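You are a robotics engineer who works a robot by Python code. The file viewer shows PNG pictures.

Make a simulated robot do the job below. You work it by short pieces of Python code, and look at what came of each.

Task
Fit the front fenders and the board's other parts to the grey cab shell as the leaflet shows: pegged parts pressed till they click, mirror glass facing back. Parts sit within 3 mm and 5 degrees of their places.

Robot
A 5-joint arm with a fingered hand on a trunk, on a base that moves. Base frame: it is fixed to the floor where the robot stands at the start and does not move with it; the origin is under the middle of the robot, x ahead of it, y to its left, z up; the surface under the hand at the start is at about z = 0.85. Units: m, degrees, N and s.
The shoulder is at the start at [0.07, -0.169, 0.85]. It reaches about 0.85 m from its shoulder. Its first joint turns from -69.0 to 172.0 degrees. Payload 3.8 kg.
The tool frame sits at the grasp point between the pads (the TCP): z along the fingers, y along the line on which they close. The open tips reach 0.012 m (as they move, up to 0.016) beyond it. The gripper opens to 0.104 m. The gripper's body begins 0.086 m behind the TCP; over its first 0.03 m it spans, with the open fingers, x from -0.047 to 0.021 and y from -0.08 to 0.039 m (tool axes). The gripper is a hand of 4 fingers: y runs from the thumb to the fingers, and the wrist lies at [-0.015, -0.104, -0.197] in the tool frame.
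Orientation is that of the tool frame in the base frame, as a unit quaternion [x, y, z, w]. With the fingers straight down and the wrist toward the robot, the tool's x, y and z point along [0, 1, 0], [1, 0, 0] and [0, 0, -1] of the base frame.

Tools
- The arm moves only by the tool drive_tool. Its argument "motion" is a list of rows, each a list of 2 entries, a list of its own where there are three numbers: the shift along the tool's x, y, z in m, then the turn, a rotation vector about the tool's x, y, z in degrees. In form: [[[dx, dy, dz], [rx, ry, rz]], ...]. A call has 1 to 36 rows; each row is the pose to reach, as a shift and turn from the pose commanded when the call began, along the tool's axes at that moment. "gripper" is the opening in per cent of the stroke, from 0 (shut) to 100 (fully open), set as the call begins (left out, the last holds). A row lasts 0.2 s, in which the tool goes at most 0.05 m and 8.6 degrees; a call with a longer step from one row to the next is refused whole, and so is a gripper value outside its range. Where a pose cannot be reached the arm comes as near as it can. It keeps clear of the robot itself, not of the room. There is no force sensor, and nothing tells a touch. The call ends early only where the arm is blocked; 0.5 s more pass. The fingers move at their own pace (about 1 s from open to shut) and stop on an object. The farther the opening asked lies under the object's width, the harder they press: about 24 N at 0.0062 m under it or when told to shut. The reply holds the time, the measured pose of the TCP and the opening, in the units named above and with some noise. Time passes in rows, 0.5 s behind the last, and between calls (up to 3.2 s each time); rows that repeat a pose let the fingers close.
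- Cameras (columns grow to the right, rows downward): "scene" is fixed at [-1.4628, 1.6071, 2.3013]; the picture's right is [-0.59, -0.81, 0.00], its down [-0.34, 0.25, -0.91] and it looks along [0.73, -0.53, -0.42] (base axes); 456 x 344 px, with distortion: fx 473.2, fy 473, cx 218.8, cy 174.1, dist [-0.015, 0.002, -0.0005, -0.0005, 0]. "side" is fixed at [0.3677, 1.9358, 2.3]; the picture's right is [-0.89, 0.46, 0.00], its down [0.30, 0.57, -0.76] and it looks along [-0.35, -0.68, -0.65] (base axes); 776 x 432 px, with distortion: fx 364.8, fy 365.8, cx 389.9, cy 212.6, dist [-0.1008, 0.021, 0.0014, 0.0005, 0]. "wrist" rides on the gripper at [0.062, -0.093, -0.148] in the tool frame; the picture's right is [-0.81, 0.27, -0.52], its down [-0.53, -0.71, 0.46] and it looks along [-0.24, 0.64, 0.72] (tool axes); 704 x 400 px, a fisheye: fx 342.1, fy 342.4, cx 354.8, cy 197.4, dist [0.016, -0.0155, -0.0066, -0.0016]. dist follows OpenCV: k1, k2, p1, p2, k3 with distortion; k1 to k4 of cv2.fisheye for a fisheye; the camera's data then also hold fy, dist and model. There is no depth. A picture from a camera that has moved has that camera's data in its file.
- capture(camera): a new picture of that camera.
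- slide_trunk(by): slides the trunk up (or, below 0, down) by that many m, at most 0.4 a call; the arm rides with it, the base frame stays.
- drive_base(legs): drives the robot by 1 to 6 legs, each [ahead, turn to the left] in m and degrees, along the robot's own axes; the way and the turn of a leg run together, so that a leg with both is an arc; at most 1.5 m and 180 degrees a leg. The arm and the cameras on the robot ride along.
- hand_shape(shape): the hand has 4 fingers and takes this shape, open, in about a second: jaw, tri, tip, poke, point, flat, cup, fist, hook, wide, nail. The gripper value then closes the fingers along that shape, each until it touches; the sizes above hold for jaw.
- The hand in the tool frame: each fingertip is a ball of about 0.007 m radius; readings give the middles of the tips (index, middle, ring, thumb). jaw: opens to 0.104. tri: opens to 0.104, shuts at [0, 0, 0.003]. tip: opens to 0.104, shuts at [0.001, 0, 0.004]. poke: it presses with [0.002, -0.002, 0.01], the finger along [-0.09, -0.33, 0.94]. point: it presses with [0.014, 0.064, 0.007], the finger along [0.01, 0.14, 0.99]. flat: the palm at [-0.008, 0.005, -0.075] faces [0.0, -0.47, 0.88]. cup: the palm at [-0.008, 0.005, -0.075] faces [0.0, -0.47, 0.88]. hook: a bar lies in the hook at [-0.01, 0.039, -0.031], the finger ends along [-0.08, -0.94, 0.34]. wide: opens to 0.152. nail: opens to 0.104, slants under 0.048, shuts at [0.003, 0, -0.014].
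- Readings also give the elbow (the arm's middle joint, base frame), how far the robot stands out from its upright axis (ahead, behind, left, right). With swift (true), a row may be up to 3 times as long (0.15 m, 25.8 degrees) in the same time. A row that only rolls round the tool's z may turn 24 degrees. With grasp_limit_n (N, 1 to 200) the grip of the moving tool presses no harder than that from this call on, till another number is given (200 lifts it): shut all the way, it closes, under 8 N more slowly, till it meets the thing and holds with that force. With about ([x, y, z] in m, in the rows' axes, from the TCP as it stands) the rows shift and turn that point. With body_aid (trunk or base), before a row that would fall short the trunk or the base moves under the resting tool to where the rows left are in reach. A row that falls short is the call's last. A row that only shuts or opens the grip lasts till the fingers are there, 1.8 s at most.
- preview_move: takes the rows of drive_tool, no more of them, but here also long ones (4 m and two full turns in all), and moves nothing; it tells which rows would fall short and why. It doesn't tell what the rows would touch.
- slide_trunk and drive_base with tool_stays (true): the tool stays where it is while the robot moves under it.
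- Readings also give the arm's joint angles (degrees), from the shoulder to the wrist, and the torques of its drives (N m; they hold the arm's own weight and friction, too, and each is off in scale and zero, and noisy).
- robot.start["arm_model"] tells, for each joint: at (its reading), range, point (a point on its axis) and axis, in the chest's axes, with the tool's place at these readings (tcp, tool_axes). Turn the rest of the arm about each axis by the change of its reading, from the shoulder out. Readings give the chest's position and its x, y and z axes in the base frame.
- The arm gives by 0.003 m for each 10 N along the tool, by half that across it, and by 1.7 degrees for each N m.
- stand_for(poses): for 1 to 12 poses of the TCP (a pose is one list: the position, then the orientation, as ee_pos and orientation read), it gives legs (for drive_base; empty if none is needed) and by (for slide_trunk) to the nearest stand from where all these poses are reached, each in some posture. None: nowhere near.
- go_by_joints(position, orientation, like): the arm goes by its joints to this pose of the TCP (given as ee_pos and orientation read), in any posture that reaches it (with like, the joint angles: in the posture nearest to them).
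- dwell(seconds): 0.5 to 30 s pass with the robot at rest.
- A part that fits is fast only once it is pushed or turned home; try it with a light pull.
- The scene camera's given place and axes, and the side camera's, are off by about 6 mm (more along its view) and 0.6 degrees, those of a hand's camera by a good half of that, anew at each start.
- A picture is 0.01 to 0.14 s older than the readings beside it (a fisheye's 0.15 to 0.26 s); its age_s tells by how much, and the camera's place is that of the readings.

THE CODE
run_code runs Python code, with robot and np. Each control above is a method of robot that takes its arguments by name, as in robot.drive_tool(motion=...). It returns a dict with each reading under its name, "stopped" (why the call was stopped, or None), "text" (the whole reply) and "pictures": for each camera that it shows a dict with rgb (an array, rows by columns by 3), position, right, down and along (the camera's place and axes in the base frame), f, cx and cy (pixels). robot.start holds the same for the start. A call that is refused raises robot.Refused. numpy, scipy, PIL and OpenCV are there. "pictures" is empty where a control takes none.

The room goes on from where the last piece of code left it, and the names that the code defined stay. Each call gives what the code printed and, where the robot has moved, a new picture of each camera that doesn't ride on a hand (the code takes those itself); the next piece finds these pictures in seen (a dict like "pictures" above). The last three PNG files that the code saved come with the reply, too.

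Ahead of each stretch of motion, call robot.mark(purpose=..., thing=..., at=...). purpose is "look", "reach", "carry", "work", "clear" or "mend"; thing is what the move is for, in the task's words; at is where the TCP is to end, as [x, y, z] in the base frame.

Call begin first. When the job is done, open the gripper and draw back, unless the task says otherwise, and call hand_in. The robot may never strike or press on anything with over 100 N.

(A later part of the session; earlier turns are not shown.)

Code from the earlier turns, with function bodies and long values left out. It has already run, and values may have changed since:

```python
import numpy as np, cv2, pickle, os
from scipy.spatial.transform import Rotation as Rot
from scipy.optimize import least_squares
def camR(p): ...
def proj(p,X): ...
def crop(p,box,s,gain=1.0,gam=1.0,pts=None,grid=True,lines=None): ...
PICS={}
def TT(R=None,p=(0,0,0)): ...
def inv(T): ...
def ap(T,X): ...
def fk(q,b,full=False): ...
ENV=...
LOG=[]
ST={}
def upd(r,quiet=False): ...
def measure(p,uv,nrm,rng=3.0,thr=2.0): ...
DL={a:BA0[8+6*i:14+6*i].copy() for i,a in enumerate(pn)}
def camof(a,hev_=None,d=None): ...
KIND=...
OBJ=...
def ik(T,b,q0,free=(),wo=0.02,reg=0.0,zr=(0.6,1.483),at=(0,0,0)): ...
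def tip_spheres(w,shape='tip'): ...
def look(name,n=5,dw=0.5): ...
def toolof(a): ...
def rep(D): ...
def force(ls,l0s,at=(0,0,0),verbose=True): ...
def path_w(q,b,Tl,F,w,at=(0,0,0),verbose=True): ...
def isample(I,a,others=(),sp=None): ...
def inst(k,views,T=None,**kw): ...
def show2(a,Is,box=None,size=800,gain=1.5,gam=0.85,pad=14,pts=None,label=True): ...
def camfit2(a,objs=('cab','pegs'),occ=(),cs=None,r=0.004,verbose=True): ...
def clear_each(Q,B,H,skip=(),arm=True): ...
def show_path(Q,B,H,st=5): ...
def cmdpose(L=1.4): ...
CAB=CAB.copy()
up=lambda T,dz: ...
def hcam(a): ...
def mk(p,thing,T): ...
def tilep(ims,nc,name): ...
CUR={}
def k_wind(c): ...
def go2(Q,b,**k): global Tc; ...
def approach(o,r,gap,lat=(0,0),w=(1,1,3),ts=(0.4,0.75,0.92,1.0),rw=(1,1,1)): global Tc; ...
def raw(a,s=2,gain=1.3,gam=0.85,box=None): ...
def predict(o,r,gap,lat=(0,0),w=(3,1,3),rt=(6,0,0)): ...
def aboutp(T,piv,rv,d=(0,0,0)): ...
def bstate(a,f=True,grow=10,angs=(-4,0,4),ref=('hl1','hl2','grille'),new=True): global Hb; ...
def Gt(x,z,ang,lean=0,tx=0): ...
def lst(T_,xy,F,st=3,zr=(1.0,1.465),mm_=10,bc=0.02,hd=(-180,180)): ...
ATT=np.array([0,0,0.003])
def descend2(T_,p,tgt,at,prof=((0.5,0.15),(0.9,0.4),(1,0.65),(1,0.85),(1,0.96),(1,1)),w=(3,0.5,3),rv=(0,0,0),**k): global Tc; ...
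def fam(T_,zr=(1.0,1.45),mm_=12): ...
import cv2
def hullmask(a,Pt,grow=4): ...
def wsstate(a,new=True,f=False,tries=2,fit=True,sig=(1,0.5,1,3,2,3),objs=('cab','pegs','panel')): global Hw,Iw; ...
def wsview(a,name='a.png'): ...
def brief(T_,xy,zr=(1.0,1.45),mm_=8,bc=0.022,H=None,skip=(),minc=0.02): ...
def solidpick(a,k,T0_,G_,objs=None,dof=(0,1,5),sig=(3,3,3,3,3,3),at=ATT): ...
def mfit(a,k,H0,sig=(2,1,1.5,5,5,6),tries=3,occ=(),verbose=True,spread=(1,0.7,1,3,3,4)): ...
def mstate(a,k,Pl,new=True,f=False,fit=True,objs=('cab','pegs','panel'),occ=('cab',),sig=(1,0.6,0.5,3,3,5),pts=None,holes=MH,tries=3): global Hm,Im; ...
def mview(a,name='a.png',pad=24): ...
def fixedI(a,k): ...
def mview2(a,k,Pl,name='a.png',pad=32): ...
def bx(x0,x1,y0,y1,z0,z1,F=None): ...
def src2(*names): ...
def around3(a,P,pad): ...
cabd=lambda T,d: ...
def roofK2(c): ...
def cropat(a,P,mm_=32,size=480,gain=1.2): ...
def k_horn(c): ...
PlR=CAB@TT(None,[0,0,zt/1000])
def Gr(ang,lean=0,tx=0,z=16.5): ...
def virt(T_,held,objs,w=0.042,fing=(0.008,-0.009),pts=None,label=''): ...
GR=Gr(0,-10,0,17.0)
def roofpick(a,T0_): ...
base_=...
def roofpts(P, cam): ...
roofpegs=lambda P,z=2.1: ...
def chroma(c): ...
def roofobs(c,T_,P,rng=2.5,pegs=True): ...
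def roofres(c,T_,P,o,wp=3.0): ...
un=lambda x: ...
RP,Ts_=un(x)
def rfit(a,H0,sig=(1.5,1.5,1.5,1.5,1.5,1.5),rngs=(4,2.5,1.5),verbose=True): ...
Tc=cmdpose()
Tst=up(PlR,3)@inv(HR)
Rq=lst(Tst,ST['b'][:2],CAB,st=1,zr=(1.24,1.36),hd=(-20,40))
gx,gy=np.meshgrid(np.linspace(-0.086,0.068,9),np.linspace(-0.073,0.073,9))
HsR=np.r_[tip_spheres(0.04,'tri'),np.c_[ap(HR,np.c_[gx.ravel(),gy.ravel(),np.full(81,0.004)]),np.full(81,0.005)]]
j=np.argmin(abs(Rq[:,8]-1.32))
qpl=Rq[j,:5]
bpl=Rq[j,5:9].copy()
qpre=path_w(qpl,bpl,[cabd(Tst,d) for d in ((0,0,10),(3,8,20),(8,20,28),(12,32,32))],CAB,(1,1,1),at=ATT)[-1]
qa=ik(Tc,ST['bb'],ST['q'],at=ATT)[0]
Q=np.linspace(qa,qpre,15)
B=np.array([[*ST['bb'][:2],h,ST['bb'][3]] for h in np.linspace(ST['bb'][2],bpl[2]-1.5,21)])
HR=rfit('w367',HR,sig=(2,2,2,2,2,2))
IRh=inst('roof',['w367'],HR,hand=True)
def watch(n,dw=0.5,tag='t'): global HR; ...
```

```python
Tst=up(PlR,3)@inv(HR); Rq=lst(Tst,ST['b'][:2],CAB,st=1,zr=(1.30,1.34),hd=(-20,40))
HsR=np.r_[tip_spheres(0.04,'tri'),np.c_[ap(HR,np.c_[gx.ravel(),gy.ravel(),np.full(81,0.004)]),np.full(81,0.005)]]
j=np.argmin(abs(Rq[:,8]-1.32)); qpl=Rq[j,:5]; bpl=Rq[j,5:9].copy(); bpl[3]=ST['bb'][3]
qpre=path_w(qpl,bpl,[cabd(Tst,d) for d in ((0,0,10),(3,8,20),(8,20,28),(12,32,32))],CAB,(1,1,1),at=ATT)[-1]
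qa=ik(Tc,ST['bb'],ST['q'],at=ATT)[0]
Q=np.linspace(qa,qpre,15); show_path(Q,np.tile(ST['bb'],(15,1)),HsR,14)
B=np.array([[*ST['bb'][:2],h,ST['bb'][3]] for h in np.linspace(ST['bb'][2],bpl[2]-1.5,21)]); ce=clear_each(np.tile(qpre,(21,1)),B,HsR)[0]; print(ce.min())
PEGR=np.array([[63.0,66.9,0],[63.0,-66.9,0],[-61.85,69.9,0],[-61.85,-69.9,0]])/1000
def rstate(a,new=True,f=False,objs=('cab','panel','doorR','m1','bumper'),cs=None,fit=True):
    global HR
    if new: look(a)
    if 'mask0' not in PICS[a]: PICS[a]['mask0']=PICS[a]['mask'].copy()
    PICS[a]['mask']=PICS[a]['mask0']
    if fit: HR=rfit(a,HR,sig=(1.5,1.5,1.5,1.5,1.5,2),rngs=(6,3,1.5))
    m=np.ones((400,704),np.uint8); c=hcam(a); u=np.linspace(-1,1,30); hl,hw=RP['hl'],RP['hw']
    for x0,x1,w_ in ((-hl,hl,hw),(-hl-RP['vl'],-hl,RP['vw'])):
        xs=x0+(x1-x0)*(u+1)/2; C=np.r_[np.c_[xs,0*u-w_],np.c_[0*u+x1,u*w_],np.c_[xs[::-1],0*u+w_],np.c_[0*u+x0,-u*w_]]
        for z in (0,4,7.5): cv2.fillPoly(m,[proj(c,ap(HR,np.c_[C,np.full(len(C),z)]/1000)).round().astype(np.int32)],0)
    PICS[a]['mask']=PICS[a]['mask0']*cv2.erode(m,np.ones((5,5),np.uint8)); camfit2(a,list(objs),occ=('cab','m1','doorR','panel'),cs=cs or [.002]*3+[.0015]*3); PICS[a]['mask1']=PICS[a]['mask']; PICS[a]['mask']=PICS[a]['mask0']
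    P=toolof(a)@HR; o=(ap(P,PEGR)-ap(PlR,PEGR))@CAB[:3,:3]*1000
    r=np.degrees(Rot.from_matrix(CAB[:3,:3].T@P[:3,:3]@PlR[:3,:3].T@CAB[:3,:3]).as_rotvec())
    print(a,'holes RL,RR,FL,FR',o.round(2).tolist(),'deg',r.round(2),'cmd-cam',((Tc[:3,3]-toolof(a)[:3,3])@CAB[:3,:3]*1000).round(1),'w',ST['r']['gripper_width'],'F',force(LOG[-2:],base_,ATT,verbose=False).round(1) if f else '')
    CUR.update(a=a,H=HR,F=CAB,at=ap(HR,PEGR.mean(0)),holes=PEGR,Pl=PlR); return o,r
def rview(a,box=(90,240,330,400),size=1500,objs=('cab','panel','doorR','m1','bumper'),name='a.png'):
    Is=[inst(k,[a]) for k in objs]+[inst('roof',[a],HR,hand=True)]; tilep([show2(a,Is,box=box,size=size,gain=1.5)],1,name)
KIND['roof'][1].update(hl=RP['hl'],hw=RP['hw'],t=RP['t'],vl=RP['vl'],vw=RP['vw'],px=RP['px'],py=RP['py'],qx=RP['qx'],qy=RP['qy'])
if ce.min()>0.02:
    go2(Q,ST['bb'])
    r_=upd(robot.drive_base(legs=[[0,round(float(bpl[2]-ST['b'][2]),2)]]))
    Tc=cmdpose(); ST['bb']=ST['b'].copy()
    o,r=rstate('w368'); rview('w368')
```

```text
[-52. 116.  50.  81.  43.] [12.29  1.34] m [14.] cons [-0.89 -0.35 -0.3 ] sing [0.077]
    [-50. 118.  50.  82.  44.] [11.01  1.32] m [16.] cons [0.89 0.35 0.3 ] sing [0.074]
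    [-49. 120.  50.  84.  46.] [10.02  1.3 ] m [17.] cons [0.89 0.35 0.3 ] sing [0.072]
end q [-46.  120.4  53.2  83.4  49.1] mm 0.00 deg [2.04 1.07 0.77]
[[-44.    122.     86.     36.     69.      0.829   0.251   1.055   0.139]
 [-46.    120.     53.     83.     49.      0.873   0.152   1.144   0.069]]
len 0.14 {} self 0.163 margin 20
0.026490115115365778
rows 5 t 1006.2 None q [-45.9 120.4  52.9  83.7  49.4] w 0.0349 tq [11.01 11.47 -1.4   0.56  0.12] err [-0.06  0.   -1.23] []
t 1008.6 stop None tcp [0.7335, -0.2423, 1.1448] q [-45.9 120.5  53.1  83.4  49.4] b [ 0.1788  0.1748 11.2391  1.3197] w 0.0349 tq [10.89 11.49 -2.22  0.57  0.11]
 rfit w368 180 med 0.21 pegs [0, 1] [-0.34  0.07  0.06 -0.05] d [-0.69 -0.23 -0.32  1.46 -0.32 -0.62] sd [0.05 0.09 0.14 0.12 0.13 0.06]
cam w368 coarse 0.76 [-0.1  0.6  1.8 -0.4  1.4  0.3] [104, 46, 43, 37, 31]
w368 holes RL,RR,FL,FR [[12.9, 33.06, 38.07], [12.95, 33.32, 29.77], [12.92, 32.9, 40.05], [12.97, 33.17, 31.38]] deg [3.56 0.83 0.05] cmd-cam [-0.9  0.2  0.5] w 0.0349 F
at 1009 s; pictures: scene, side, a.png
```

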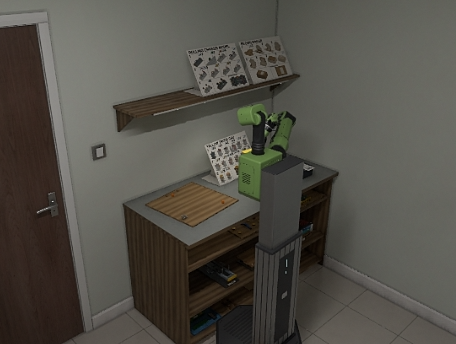

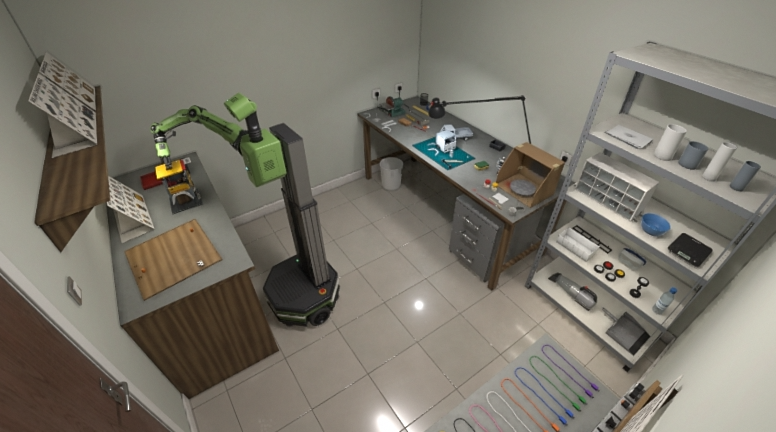

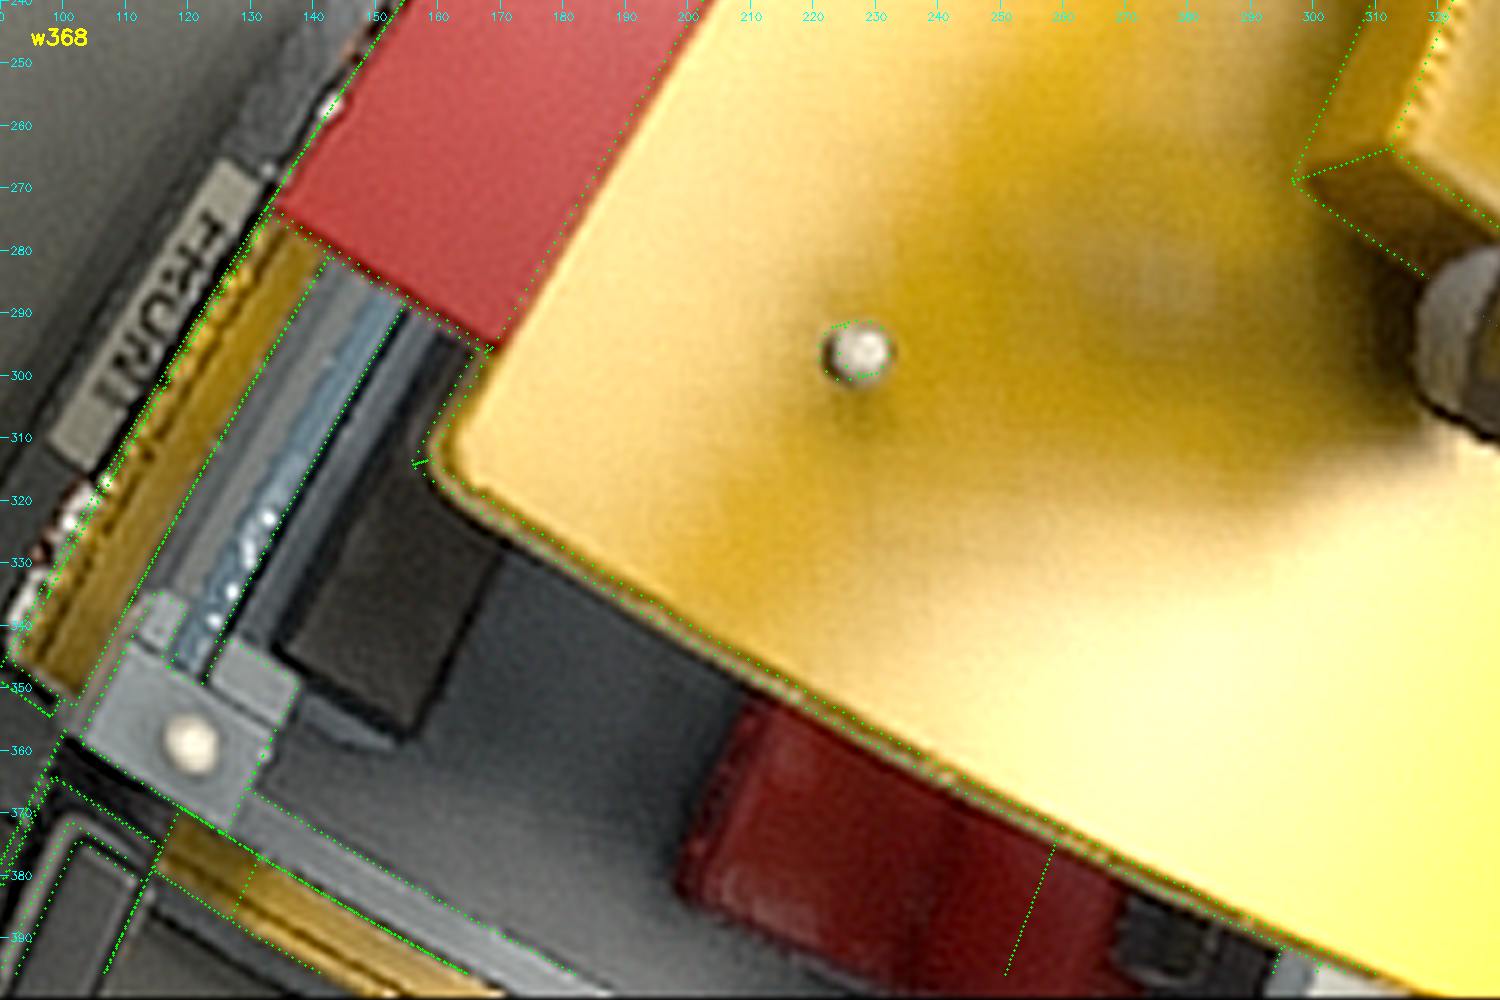

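```python
def rdots(a,box_,size=640,gain=1.5,extra=None):
    c=hcam(a); o_=roofobs(c,HR,RP,1.5); s=(size+0.01)/max(box_[2]-box_[0],box_[3]-box_[1]); im=crop(PICS[a],box_,s,gain,0.85); X=roofpts(RP,ap(inv(HR),c['position'])*1000)[0]
    for u,v in (proj(c,ap(HR,X/1000))-box_[:2])*s: cv2.circle(im,(int(round(u)),int(round(v))),2,(0,255,0),-1)
    for u,v in (o_['uv']-box_[:2])*s: cv2.circle(im,(int(round(u)),int(round(v))),2,(255,0,255),-1)
    if extra is not None:
        for u,v in (proj(camof(a),extra)-box_[:2])*s: cv2.circle(im,(int(round(u)),int(round(v))),1,(0,255,255),-1)
    return im
an=np.linspace(0,2*np.pi,25); ring=ap(PlR,PEGR[3]+np.c_[np.cos(an)*0.00205,np.sin(an)*0.00205,0*an+0.003])
a='w368'; tilep([rdots(a,b_,extra=ring) for b_ in ((125,260,195,330),(250,85,320,155),(260,335,330,405),(95,330,145,380),(360,330,430,400),(310,110,380,180))],3,'a.png')
for gap in (10,4,0): predict(o,r,gap,w=(1,1.5,6),rt=(0,0,0))
```

```text
gap 10 [[0.0, -0.1, 11.5], [-0.0, 0.0, 7.6], [0.0, -0.0, 12.5], [-0.0, 0.0, 8.4]] [ 1.7  0.4 -0. ] [-50.5 118.2  48.3  84.6  44.5]
gap 4 [[0.0, -0.1, 5.3], [-0.0, -0.0, 2.1], [0.0, -0.0, 6.0], [-0.0, 0.0, 2.7]] [ 1.3  0.3 -0. ] [-50.9 118.1  48.9  83.6  44.1]
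gap 0 [[0.0, -0.1, 1.1], [-0.0, -0.0, -1.6], [0.0, -0.0, 1.7], [-0.0, 0.0, -1.1]] [ 1.1  0.2 -0. ] [-51.2 118.   49.3  82.9  43.8]
at 1009 s; pictures: a.png
```

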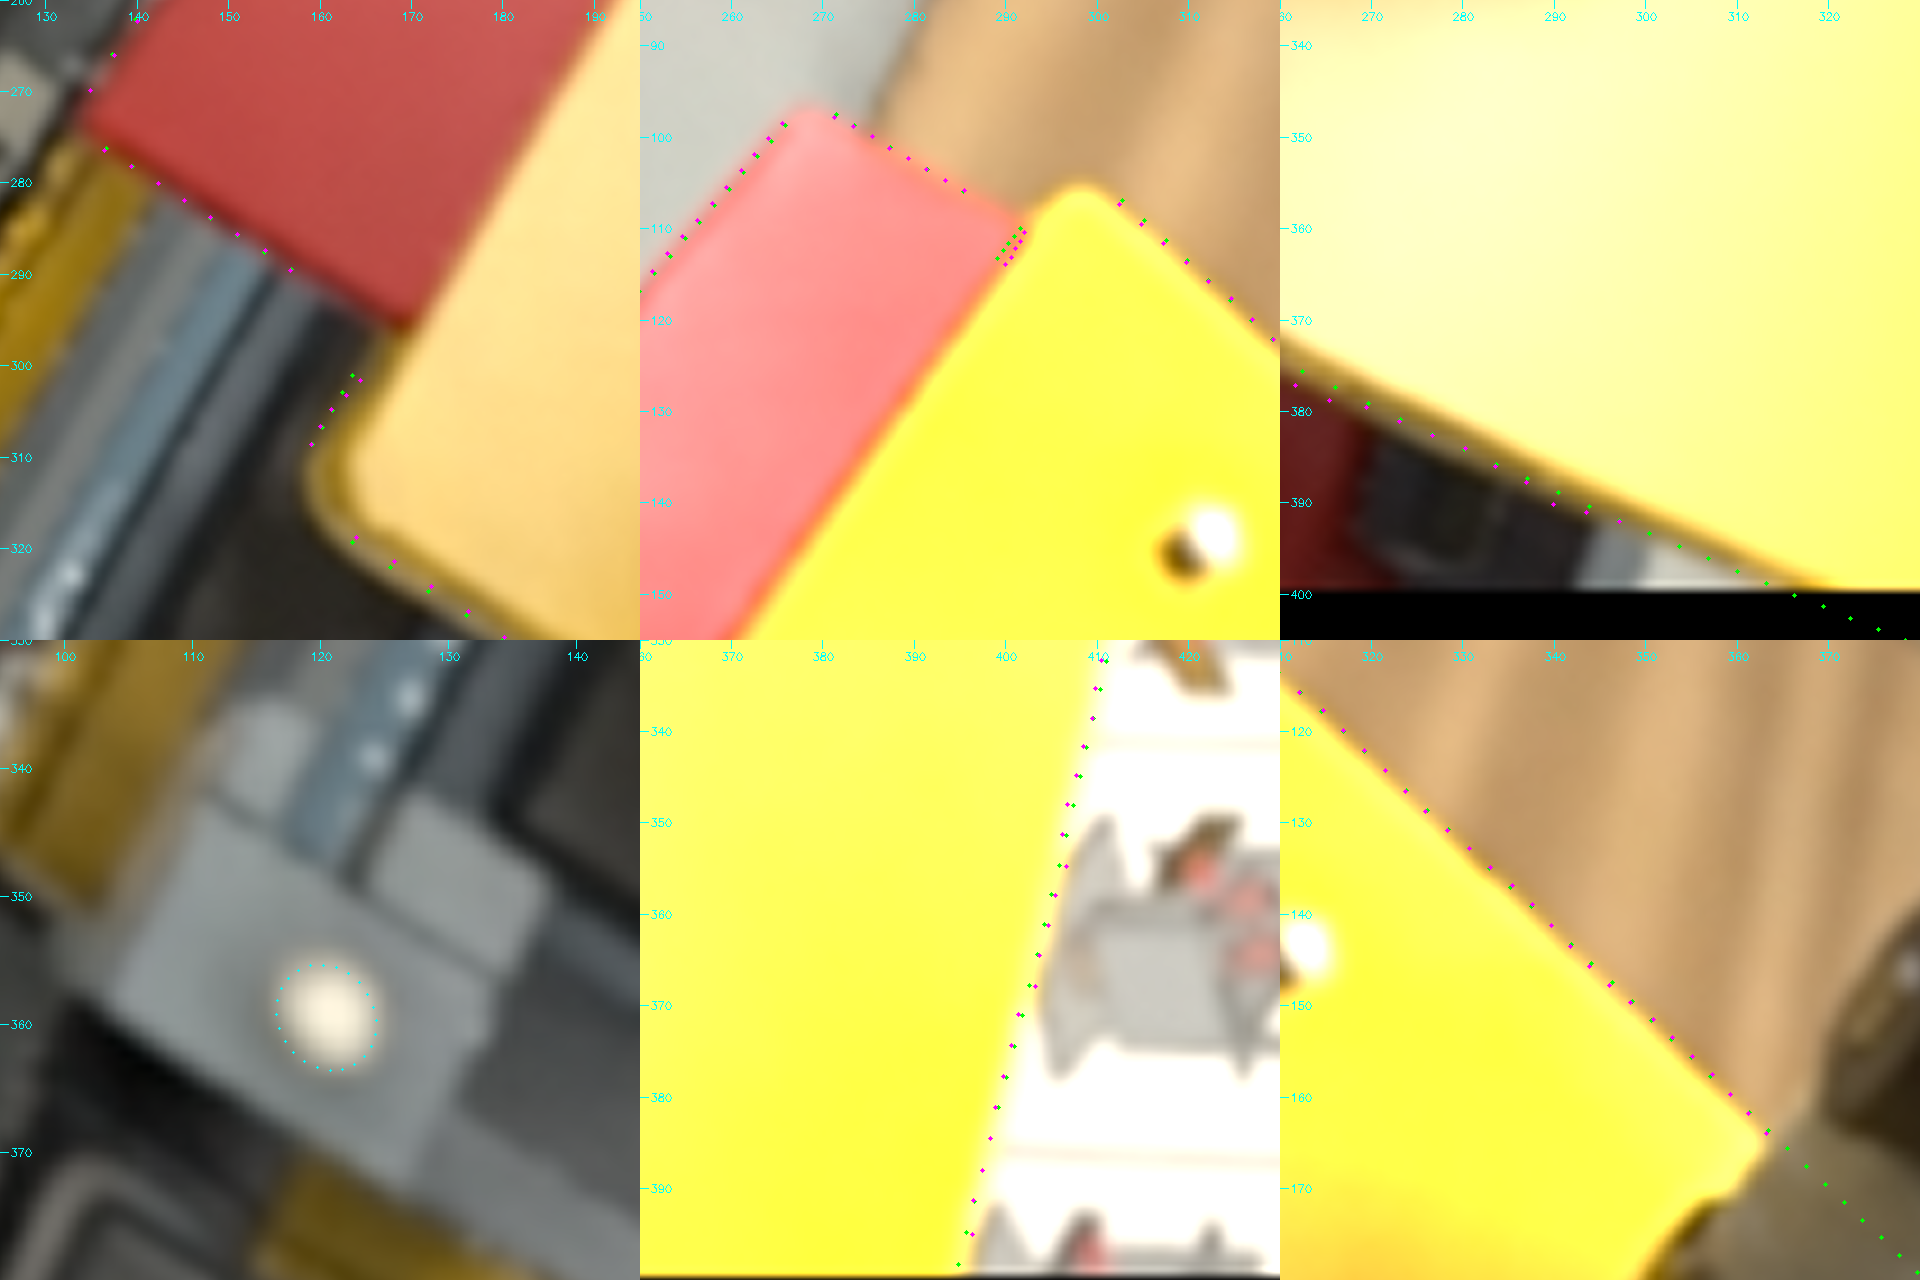

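```python
approach(o,r,10.2,w=(1,1.5,6),ts=(0.25,0.55,0.8,0.94,1.0))
o,r=rstate('w369'); base_=LOG[-2:]; rview('w369')
```

```text
end q [-50.5 118.2  48.3  84.7  44.6] mm 0.00 deg [1.75 0.43 0.02]
nudge t 1010.7 None w 0.0353 tq [11.06 11.13 -2.14  0.69  0.06] []
 rfit w369 179 med 0.16 pegs [0, 1] [-0.84  0.12  0.12  0.25] d [ 0.51 -0.21  0.18  0.47 -1.15 -1.24] sd [0.06 0.08 0.15 0.15 0.15 0.06]
cam w369 coarse 0.63 [ 0.4 -1.9 -1.2 -0.5  1.1  0. ] [91, 36, 114, 42, 30]
w369 holes RL,RR,FL,FR [[1.15, -2.89, 17.65], [-1.97, -2.76, 12.74], [1.26, 0.08, 16.37], [-2.0, 0.21, 11.25]] deg [ 2.09 -0.66 -1.35] cmd-cam [ 0.4  1.3 -3.5] w 0.0353 F
at 1011 s; pictures: scene, side, a.png
```

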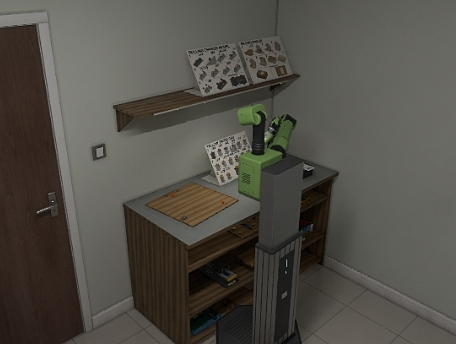

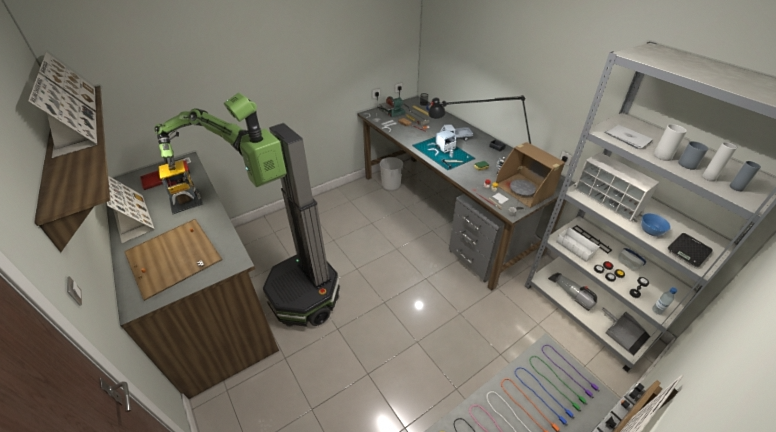

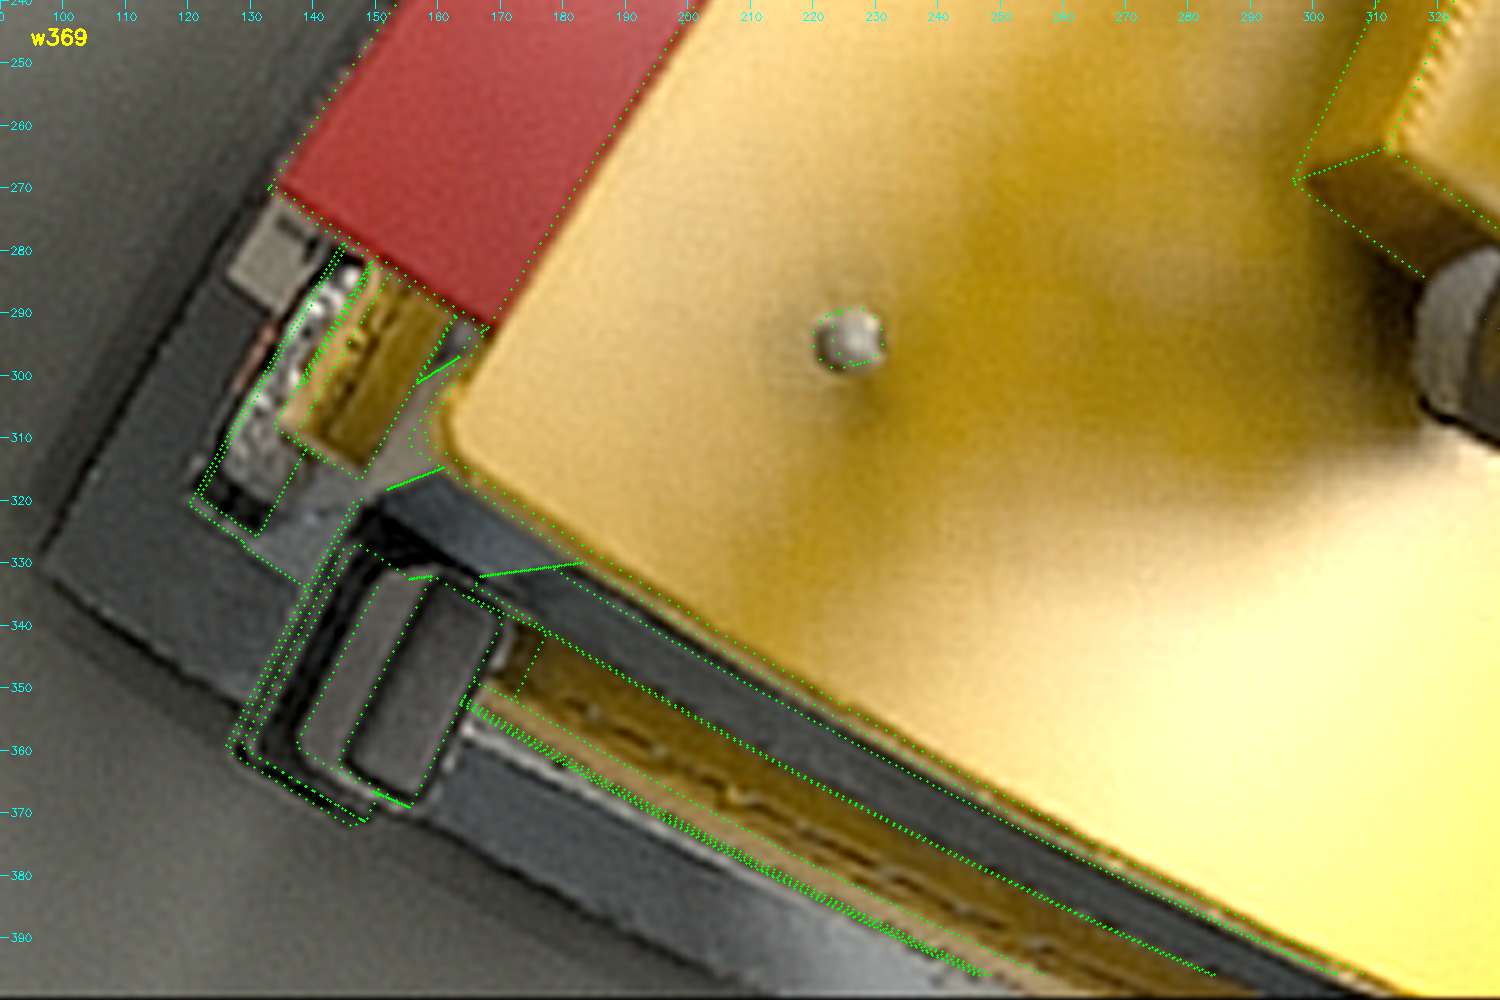

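```python
def camfit3(a,ref,objs=('cab','m1','panel'),sz=0.5,sxy=1.5,srot=0.001,rngs=(2.5,1.5,1.2),occ=('cab','m1','doorR','panel','roofX')):
    # start from the correction found at picture ref (world shift), height tied to it
    raw_=lambda x:camof(x,d=np.zeros(6)); dw=camof(ref)['position']-raw_(ref)['position']; Rc=camR(raw_(a)); d0=np.r_[Rc.T@dw,DL[ref][3:]]
    oc=[dict(kind=OBJ[j]['kind'],mirror=OBJ[j].get('mirror'),T=OBJ[j]['T']) for j in occ if j in OBJ]
    Is=[inst(k,[a],OBJ[k]['T'],occ=oc,sp=0.001) for k in objs]; x=np.zeros(6); un=lambda x:d0+np.r_[Rc.T@CAB[:3,:3]@x[:3]/1000,x[3:]/1000]
    for rng in rngs:
        DL[a]=un(x); O_=[]
        for I in Is:
            s=isample(I,a,Is)
            if s is None: continue
            d,g=measure(PICS[a],s['uv0'],s['n'],rng,2.0); k=g>0
            O_.append((ap(I['T'],s['P'][k]),s['uv0'][k]+d[k,None]*s['n'][k],s['n'][k],np.sqrt(np.minimum(g[k],12)/12)))
        P,U,N,W=[np.concatenate([o_[i] for o_ in O_]) for i in range(4)]
        s=least_squares(lambda x:np.r_[((proj(camof(a,d=un(x)),P)-U)*N).sum(1)*W,x/np.array([sxy,sxy,sz,*[srot*1000]*3])*2.0],x,loss='soft_l1',f_scale=0.4,max_nfev=12); x=s.x
    DL[a]=un(x); print(' camfit3',a,len(W),'med %.2f'%np.median(np.abs(s.fun[:len(W)])),x.round(2)); return x
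def roff(a,f=False):
    P=toolof(a)@HR; o=(ap(P,PEGR)-ap(PlR,PEGR))@CAB[:3,:3]*1000
    r=np.degrees(Rot.from_matrix(CAB[:3,:3].T@P[:3,:3]@PlR[:3,:3].T@CAB[:3,:3]).as_rotvec())
    print(a,'holes RL,RR,FL,FR',o.round(2).tolist(),'deg',r.round(2),'cmd-cam',((Tc[:3,3]-toolof(a)[:3,3])@CAB[:3,:3]*1000).round(1),'w',ST['r']['gripper_width'],'F',force(LOG[-2:],base_,ATT,verbose=False).round(1) if f else '')
    CUR.update(a=a,H=HR,F=CAB,at=ap(HR,PEGR.mean(0)),holes=PEGR,Pl=PlR); return o,r
a='w368'; PICS[a]['mask']=PICS[a]['mask1']; print(DL[a]*1000); DL['w368z']=None; DL.pop('w368z')
print('w368 world corr',((camof(a)['position']-camof(a,d=np.zeros(6))['position'])@CAB[:3,:3]*1000).round(2)); PICS[a]['mask']=PICS[a]['mask0']
for b_ in ('w347','w340','w346','w342','w361'): print(b_,((camof(b_)['position']-camof(b_,d=np.zeros(6))['position'])@CAB[:3,:3]*1000).round(2))
a='w369'; PICS[a]['mask']=PICS[a]['mask1']
for objs in (('cab',),('m1',),('panel',),('doorR',),('cab','m1','panel')): camfit3(a,'w368',objs)
PICS[a]['mask']=PICS[a]['mask0']; o,r=roff(a)
Is=[inst(k,[a]) for k in ('cab','panel','doorR','m1')]+[inst('roof',[a],HR,hand=True)]
tilep([show2(a,Is,box=(115,275,215,375),size=950,gain=2.0),crop(PICS[a],(115,275,215,375),9.5,2.0,0.85)],2,'a.png')
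```

```text
[-0.0911  0.6234  1.8384 -0.404   1.4381  0.3385]
w368 world corr [ 0.99  0.81 -1.47]
w347 [-0.73  1.2  -1.45]
w340 [-0.93  0.3  -1.33]
w346 [ 0.11  1.57 -0.1 ]
w342 [ 0.21  0.28 -0.24]
w361 [-1.43  0.43 -0.98]
 camfit3 w369 191 med 0.24 [-0.44  0.33  0.04  0.04 -0.02 -0.07]
 camfit3 w369 110 med 0.42 [-0.46  0.14  0.01  0.08  0.02  0.06]
 camfit3 w369 94 med 0.41 [ 0.21 -0.03  0.   -0.02 -0.   -0.02]
 camfit3 w369 468 med 0.46 [ 0.78 -0.12  0.01  0.54  0.14 -0.01]
 camfit3 w369 385 med 0.34 [-0.11  0.33  0.    0.01  0.12 -0.09]
w369 holes RL,RR,FL,FR [[3.42, -2.38, 14.53], [0.27, -2.25, 9.57], [3.54, 0.61, 13.24], [0.24, 0.75, 8.05]] deg [ 2.12 -0.67 -1.37] cmd-cam [-1.9  0.8 -0.3] w 0.0353 F
at 1011 s; pictures: a.png
```

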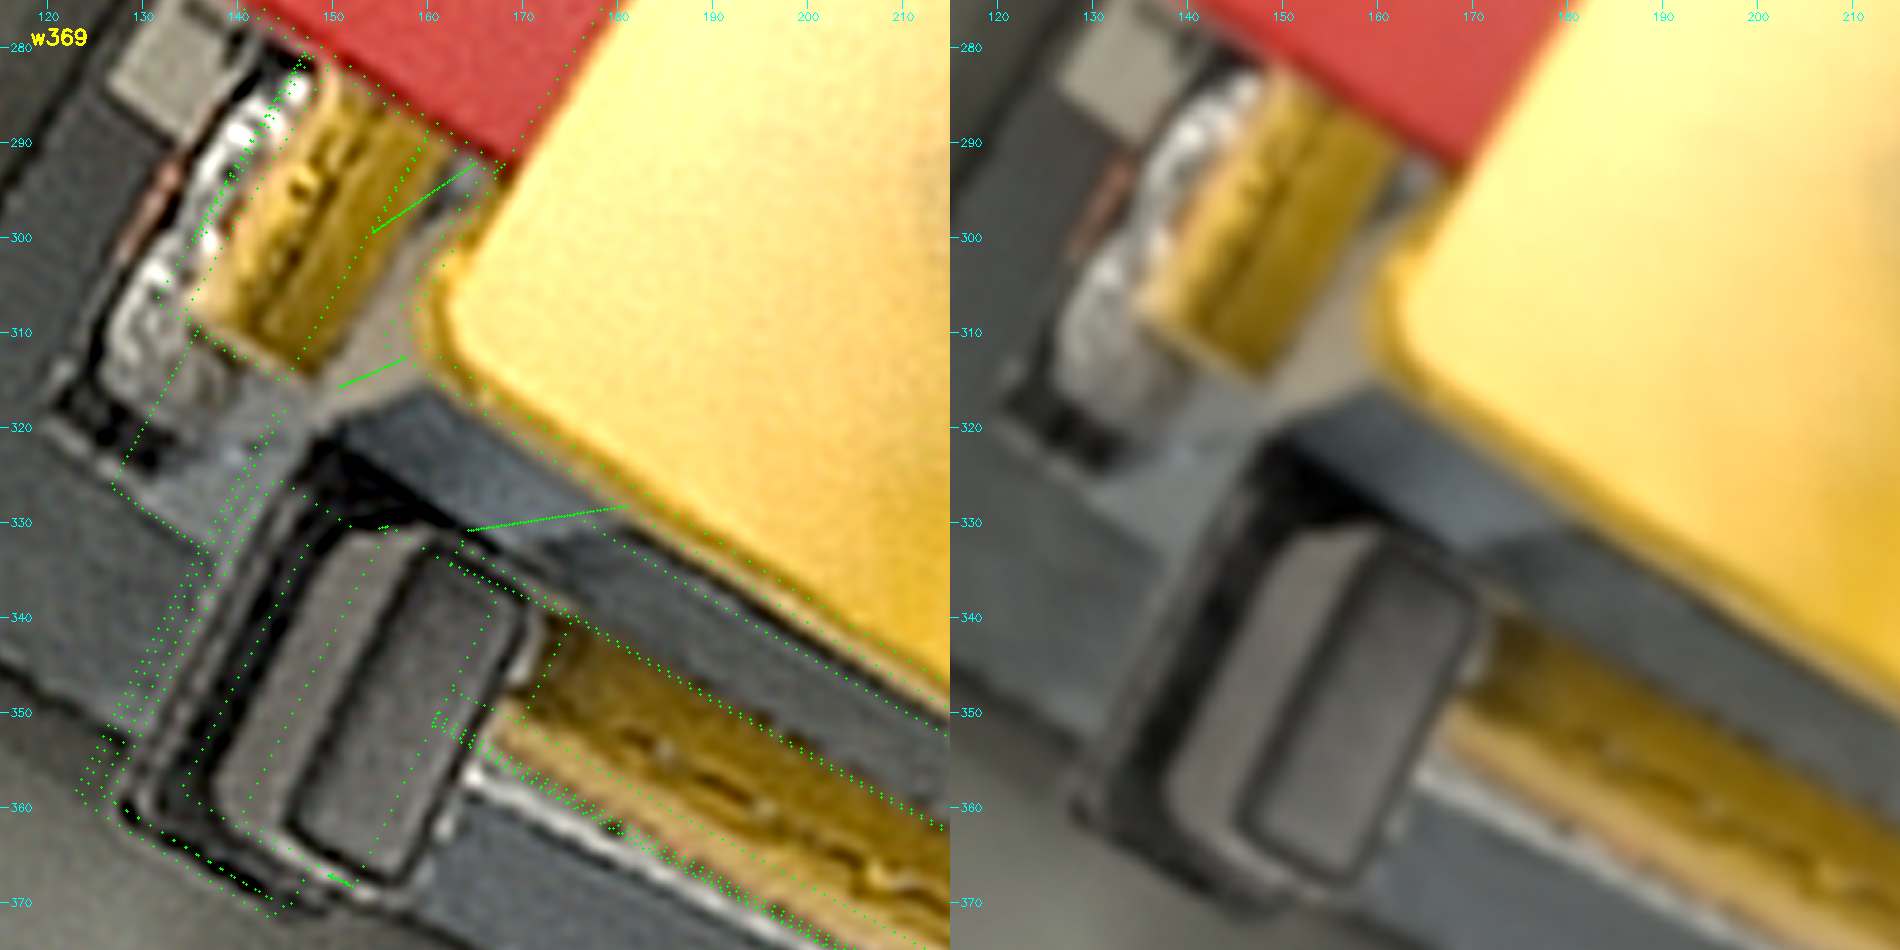

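```python
def camfit3(a,ref,objs=('cab','m1','panel'),sz=0.5,sxy=3,srot=0.001,rngs=(1.5,1.2,1.2),occ=('cab','m1','doorR','panel'),grid=3.5,dz=0,x0=None):
    raw_=lambda x:camof(x,d=np.zeros(6)); dw=camof(ref)['position']-raw_(ref)['position']+[0,0,dz/1000]; Rc=camR(raw_(a)); d0=np.r_[Rc.T@dw,DL[ref][3:]]
    oc=[dict(kind=OBJ[j]['kind'],mirror=OBJ[j].get('mirror'),T=OBJ[j]['T']) for j in occ if j in OBJ]
    Is=[inst(k,[a],OBJ[k]['T'],occ=oc,sp=0.001) for k in objs]; x=np.zeros(6); un=lambda x:d0+np.r_[Rc.T@CAB[:3,:3]@x[:3]/1000,x[3:]/1000]
    if x0 is not None: x[:2]=x0
    else:
        DL[a]=d0.copy(); S=[(I,isample(I,a,Is)) for I in Is]; P=np.concatenate([ap(I['T'],s['P']) for I,s in S if s is not None]); N=np.concatenate([s['n'] for I,s in S if s is not None])
        im=np.sqrt(PICS[a]['rgb'].astype(np.float32)+8); gx_=cv2.Sobel(im,cv2.CV_32F,1,0)/8; gy_=cv2.Sobel(im,cv2.CV_32F,0,1)/8; g=np.arange(-grid,grid+0.01,0.25); Sc=np.zeros((len(g),len(g)))
        for i,dx in enumerate(g):
            for j,dy in enumerate(g):
                U=proj(camof(a,d=un(np.array([dx,dy,0,0,0,0.]))),P).astype(np.float32)[None]; G_=cv2.remap(gx_,U[...,0],U[...,1],cv2.INTER_LINEAR)[0]*N[:,:1]+cv2.remap(gy_,U[...,0],U[...,1],cv2.INTER_LINEAR)[0]*N[:,1:]
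                Sc[i,j]=np.minimum(np.linalg.norm(G_,axis=1),1.0).mean()
        i,j=np.unravel_index(Sc.argmax(),Sc.shape); x[:2]=g[i],g[j]; print(' grid',x[:2],'%.3f vs mean %.3f'%(Sc.max(),Sc.mean()),end='')
    for rng in rngs:
        DL[a]=un(x); O_=[]
        for I in Is:
            s=isample(I,a,Is)
            if s is None: continue
            d,g=measure(PICS[a],s['uv0'],s['n'],rng,2.0); k=g>0
            O_.append((ap(I['T'],s['P'][k]),s['uv0'][k]+d[k,None]*s['n'][k],s['n'][k],np.sqrt(np.minimum(g[k],12)/12)))
        P,U,N,W=[np.concatenate([o_[i] for o_ in O_]) for i in range(4)]
        s=least_squares(lambda x:np.r_[((proj(camof(a,d=un(x)),P)-U)*N).sum(1)*W,x/np.array([sxy,sxy,sz,*[srot*1000]*3])*2.0],x,loss='soft_l1',f_scale=0.4,max_nfev=12); x=s.x
    DL[a]=un(x); print(' camfit3',a,objs,len(W),'med %.2f'%np.median(np.abs(s.fun[:len(W)])),x.round(2)); return x
a='w369'; PICS[a]['mask']=PICS[a]['mask1']
for objs in (('cab',),('m1',),('panel',),('doorR',),('bumper',),('cab','m1','panel')): camfit3(a,'w368',objs,dz=0.5)
PICS[a]['mask']=PICS[a]['mask0']; o,r=roff(a)
Is=[inst(k,[a]) for k in ('cab','panel','doorR','m1')]+[inst('roof',[a],HR,hand=True)]
tilep([show2(a,Is,box=(115,275,215,375),size=950,gain=2.0),show2(a,Is,box=(200,300,300,400),size=950,gain=2.0)],2,'a.png')
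```

```text
grid [-2.25  0.25] 0.753 vs mean 0.388 camfit3 w369 ('cab',) 304 med 0.22 [-2.11 -0.12  0.05  1.49 -0.19  0.02]
 grid [-2.25  0.75] 0.712 vs mean 0.458 camfit3 w369 ('m1',) 167 med 0.29 [-1.73  0.83  0.    0.03  0.03  0.03]
 grid [-2.  -1.5] 0.862 vs mean 0.657 camfit3 w369 ('panel',) 106 med 0.37 [-2.18 -0.75 -0.01 -0.02  0.03 -0.  ]
 grid [-3.5   0.25] 0.645 vs mean 0.508 camfit3 w369 ('doorR',) 455 med 0.47 [-1.88 -1.1  -0.02  5.49  0.15  0.08]
 grid [-1.75 -1.25] 0.843 vs mean 0.513 camfit3 w369 ('bumper',) 114 med 0.39 [-1.54  0.1  -0.    0.02 -0.03  0.03]
 grid [-2.25  0.5 ] 0.741 vs mean 0.459 camfit3 w369 ('cab', 'm1', 'panel') 578 med 0.31 [-1.6   0.63 -0.01  0.05 -2.52  0.16]
w369 holes RL,RR,FL,FR [[1.49, -2.18, 14.45], [-1.57, -2.06, 9.69], [1.6, 0.72, 13.4], [-1.6, 0.84, 8.43]] deg [ 2.03 -0.55 -1.32] cmd-cam [-0.   0.6 -0.5] w 0.0353 F
at 1011 s; pictures: a.png
```

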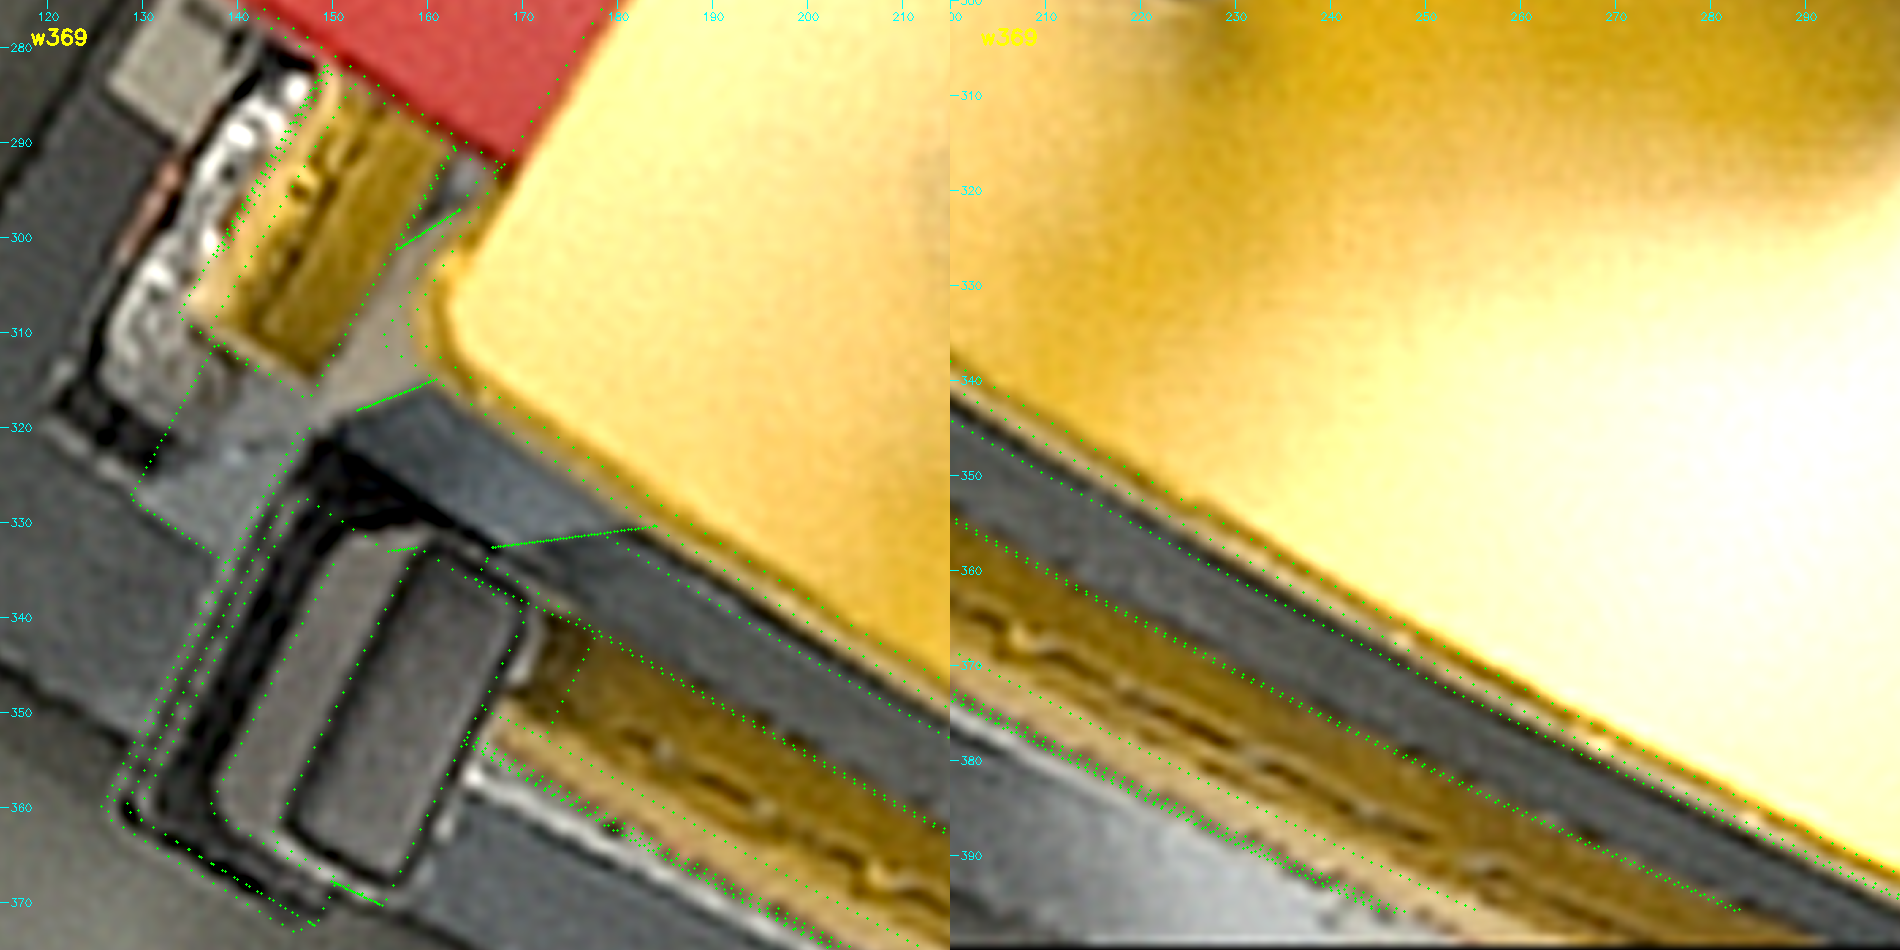

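```python
def rmask(a):
    m=np.ones((400,704),np.uint8); c=hcam(a); u=np.linspace(-1,1,30); hl,hw=RP['hl'],RP['hw']
    for x0,x1,w_ in ((-hl,hl,hw),(-hl-RP['vl'],-hl,RP['vw'])):
        xs=x0+(x1-x0)*(u+1)/2; C=np.r_[np.c_[xs,0*u-w_],np.c_[0*u+x1,u*w_],np.c_[xs[::-1],0*u+w_],np.c_[0*u+x0,-u*w_]]
        for z in (0,4,7.5): cv2.fillPoly(m,[proj(c,ap(HR,np.c_[C,np.full(len(C),z)]/1000)).round().astype(np.int32)],0)
    return cv2.erode(m,np.ones((5,5),np.uint8))
def rst(a,new=True,f=True,view=True):
    global HR
    if new: look(a)
    if 'mask0' not in PICS[a]: PICS[a]['mask0']=PICS[a]['mask'].copy()
    PICS[a]['mask']=PICS[a]['mask0']; HR=rfit(a,HR,sig=(1.5,1.5,1.5,1.5,1.5,2),rngs=(6,3,1.5))
    PICS[a]['mask']=PICS[a]['mask0']*rmask(a); camfit3(a,'w368',('cab','m1'),dz=0.5,srot=0.0003,sz=0.3); PICS[a]['mask']=PICS[a]['mask0']
    if view:
        Is=[inst(k,[a]) for k in ('cab','m1')]+[inst('roof',[a],HR,hand=True)]
        tilep([show2(a,Is,box=(115,275,215,375),size=800,gain=2.0),show2(a,Is,box=(110,80,420,400),size=800,gain=1.2)],2,'a.png')
    return roff(a,f)
o,r=rst('w369',new=False,view=False)
approach(o,r,o[:,2].mean()-2.4,w=(1,1.5,8),ts=(0.3,0.55,0.8,1.0),rw=(0.3,0.3,1))
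o,r=rst('w370')
```

```text
rfit w369 179 med 0.16 pegs [0, 1] [-0.84  0.12  0.07  0.26] d [ 0.    0.   -0.01  0.02 -0.    0.  ] sd [0.06 0.08 0.14 0.13 0.13 0.06]
 grid [-2.25  0.5 ] 0.725 vs mean 0.411 camfit3 w369 ('cab', 'm1') 477 med 0.32 [-1.96  0.4  -0.    0.   -0.02  0.01]
w369 holes RL,RR,FL,FR [[1.56, -2.32, 15.01], [-1.59, -2.18, 10.01], [1.67, 0.68, 13.73], [-1.62, 0.81, 8.51]] deg [ 2.13 -0.66 -1.36] cmd-cam [-0.   0.7 -0.8] w 0.0353 F [0. 0. 0.]
end q [-51.4 118.8  48.   85.   43.4] mm 0.00 deg [0.02 0.01 0.  ]
nudge t 1012.1 None w 0.0353 tq [11.37  9.86 -1.49  0.61  0.13] []
 rfit w370 178 med 0.20 pegs [0, 1] [-0.54  0.33  0.05 -0.41] d [ 0.7  -0.09  0.1  -0.22  0.01  1.41] sd [0.06 0.09 0.13 0.13 0.13 0.07]
 grid [-2.25  0.75] 0.702 vs mean 0.412 camfit3 w370 ('cab', 'm1') 418 med 0.29 [-2.03  0.49  0.08  0.01 -0.02 -0.  ]
w370 holes RL,RR,FL,FR [[-0.7, 2.16, 12.62], [2.71, 2.25, 8.94], [-0.72, -0.97, 10.84], [2.84, -0.87, 6.99]] deg [ 1.59 -0.84  1.45] cmd-cam [-0.2  0.2 -1.1] w 0.0353 F [-1.  -1.2 -0. ]
at 1013 s; pictures: scene, side, a.png
```

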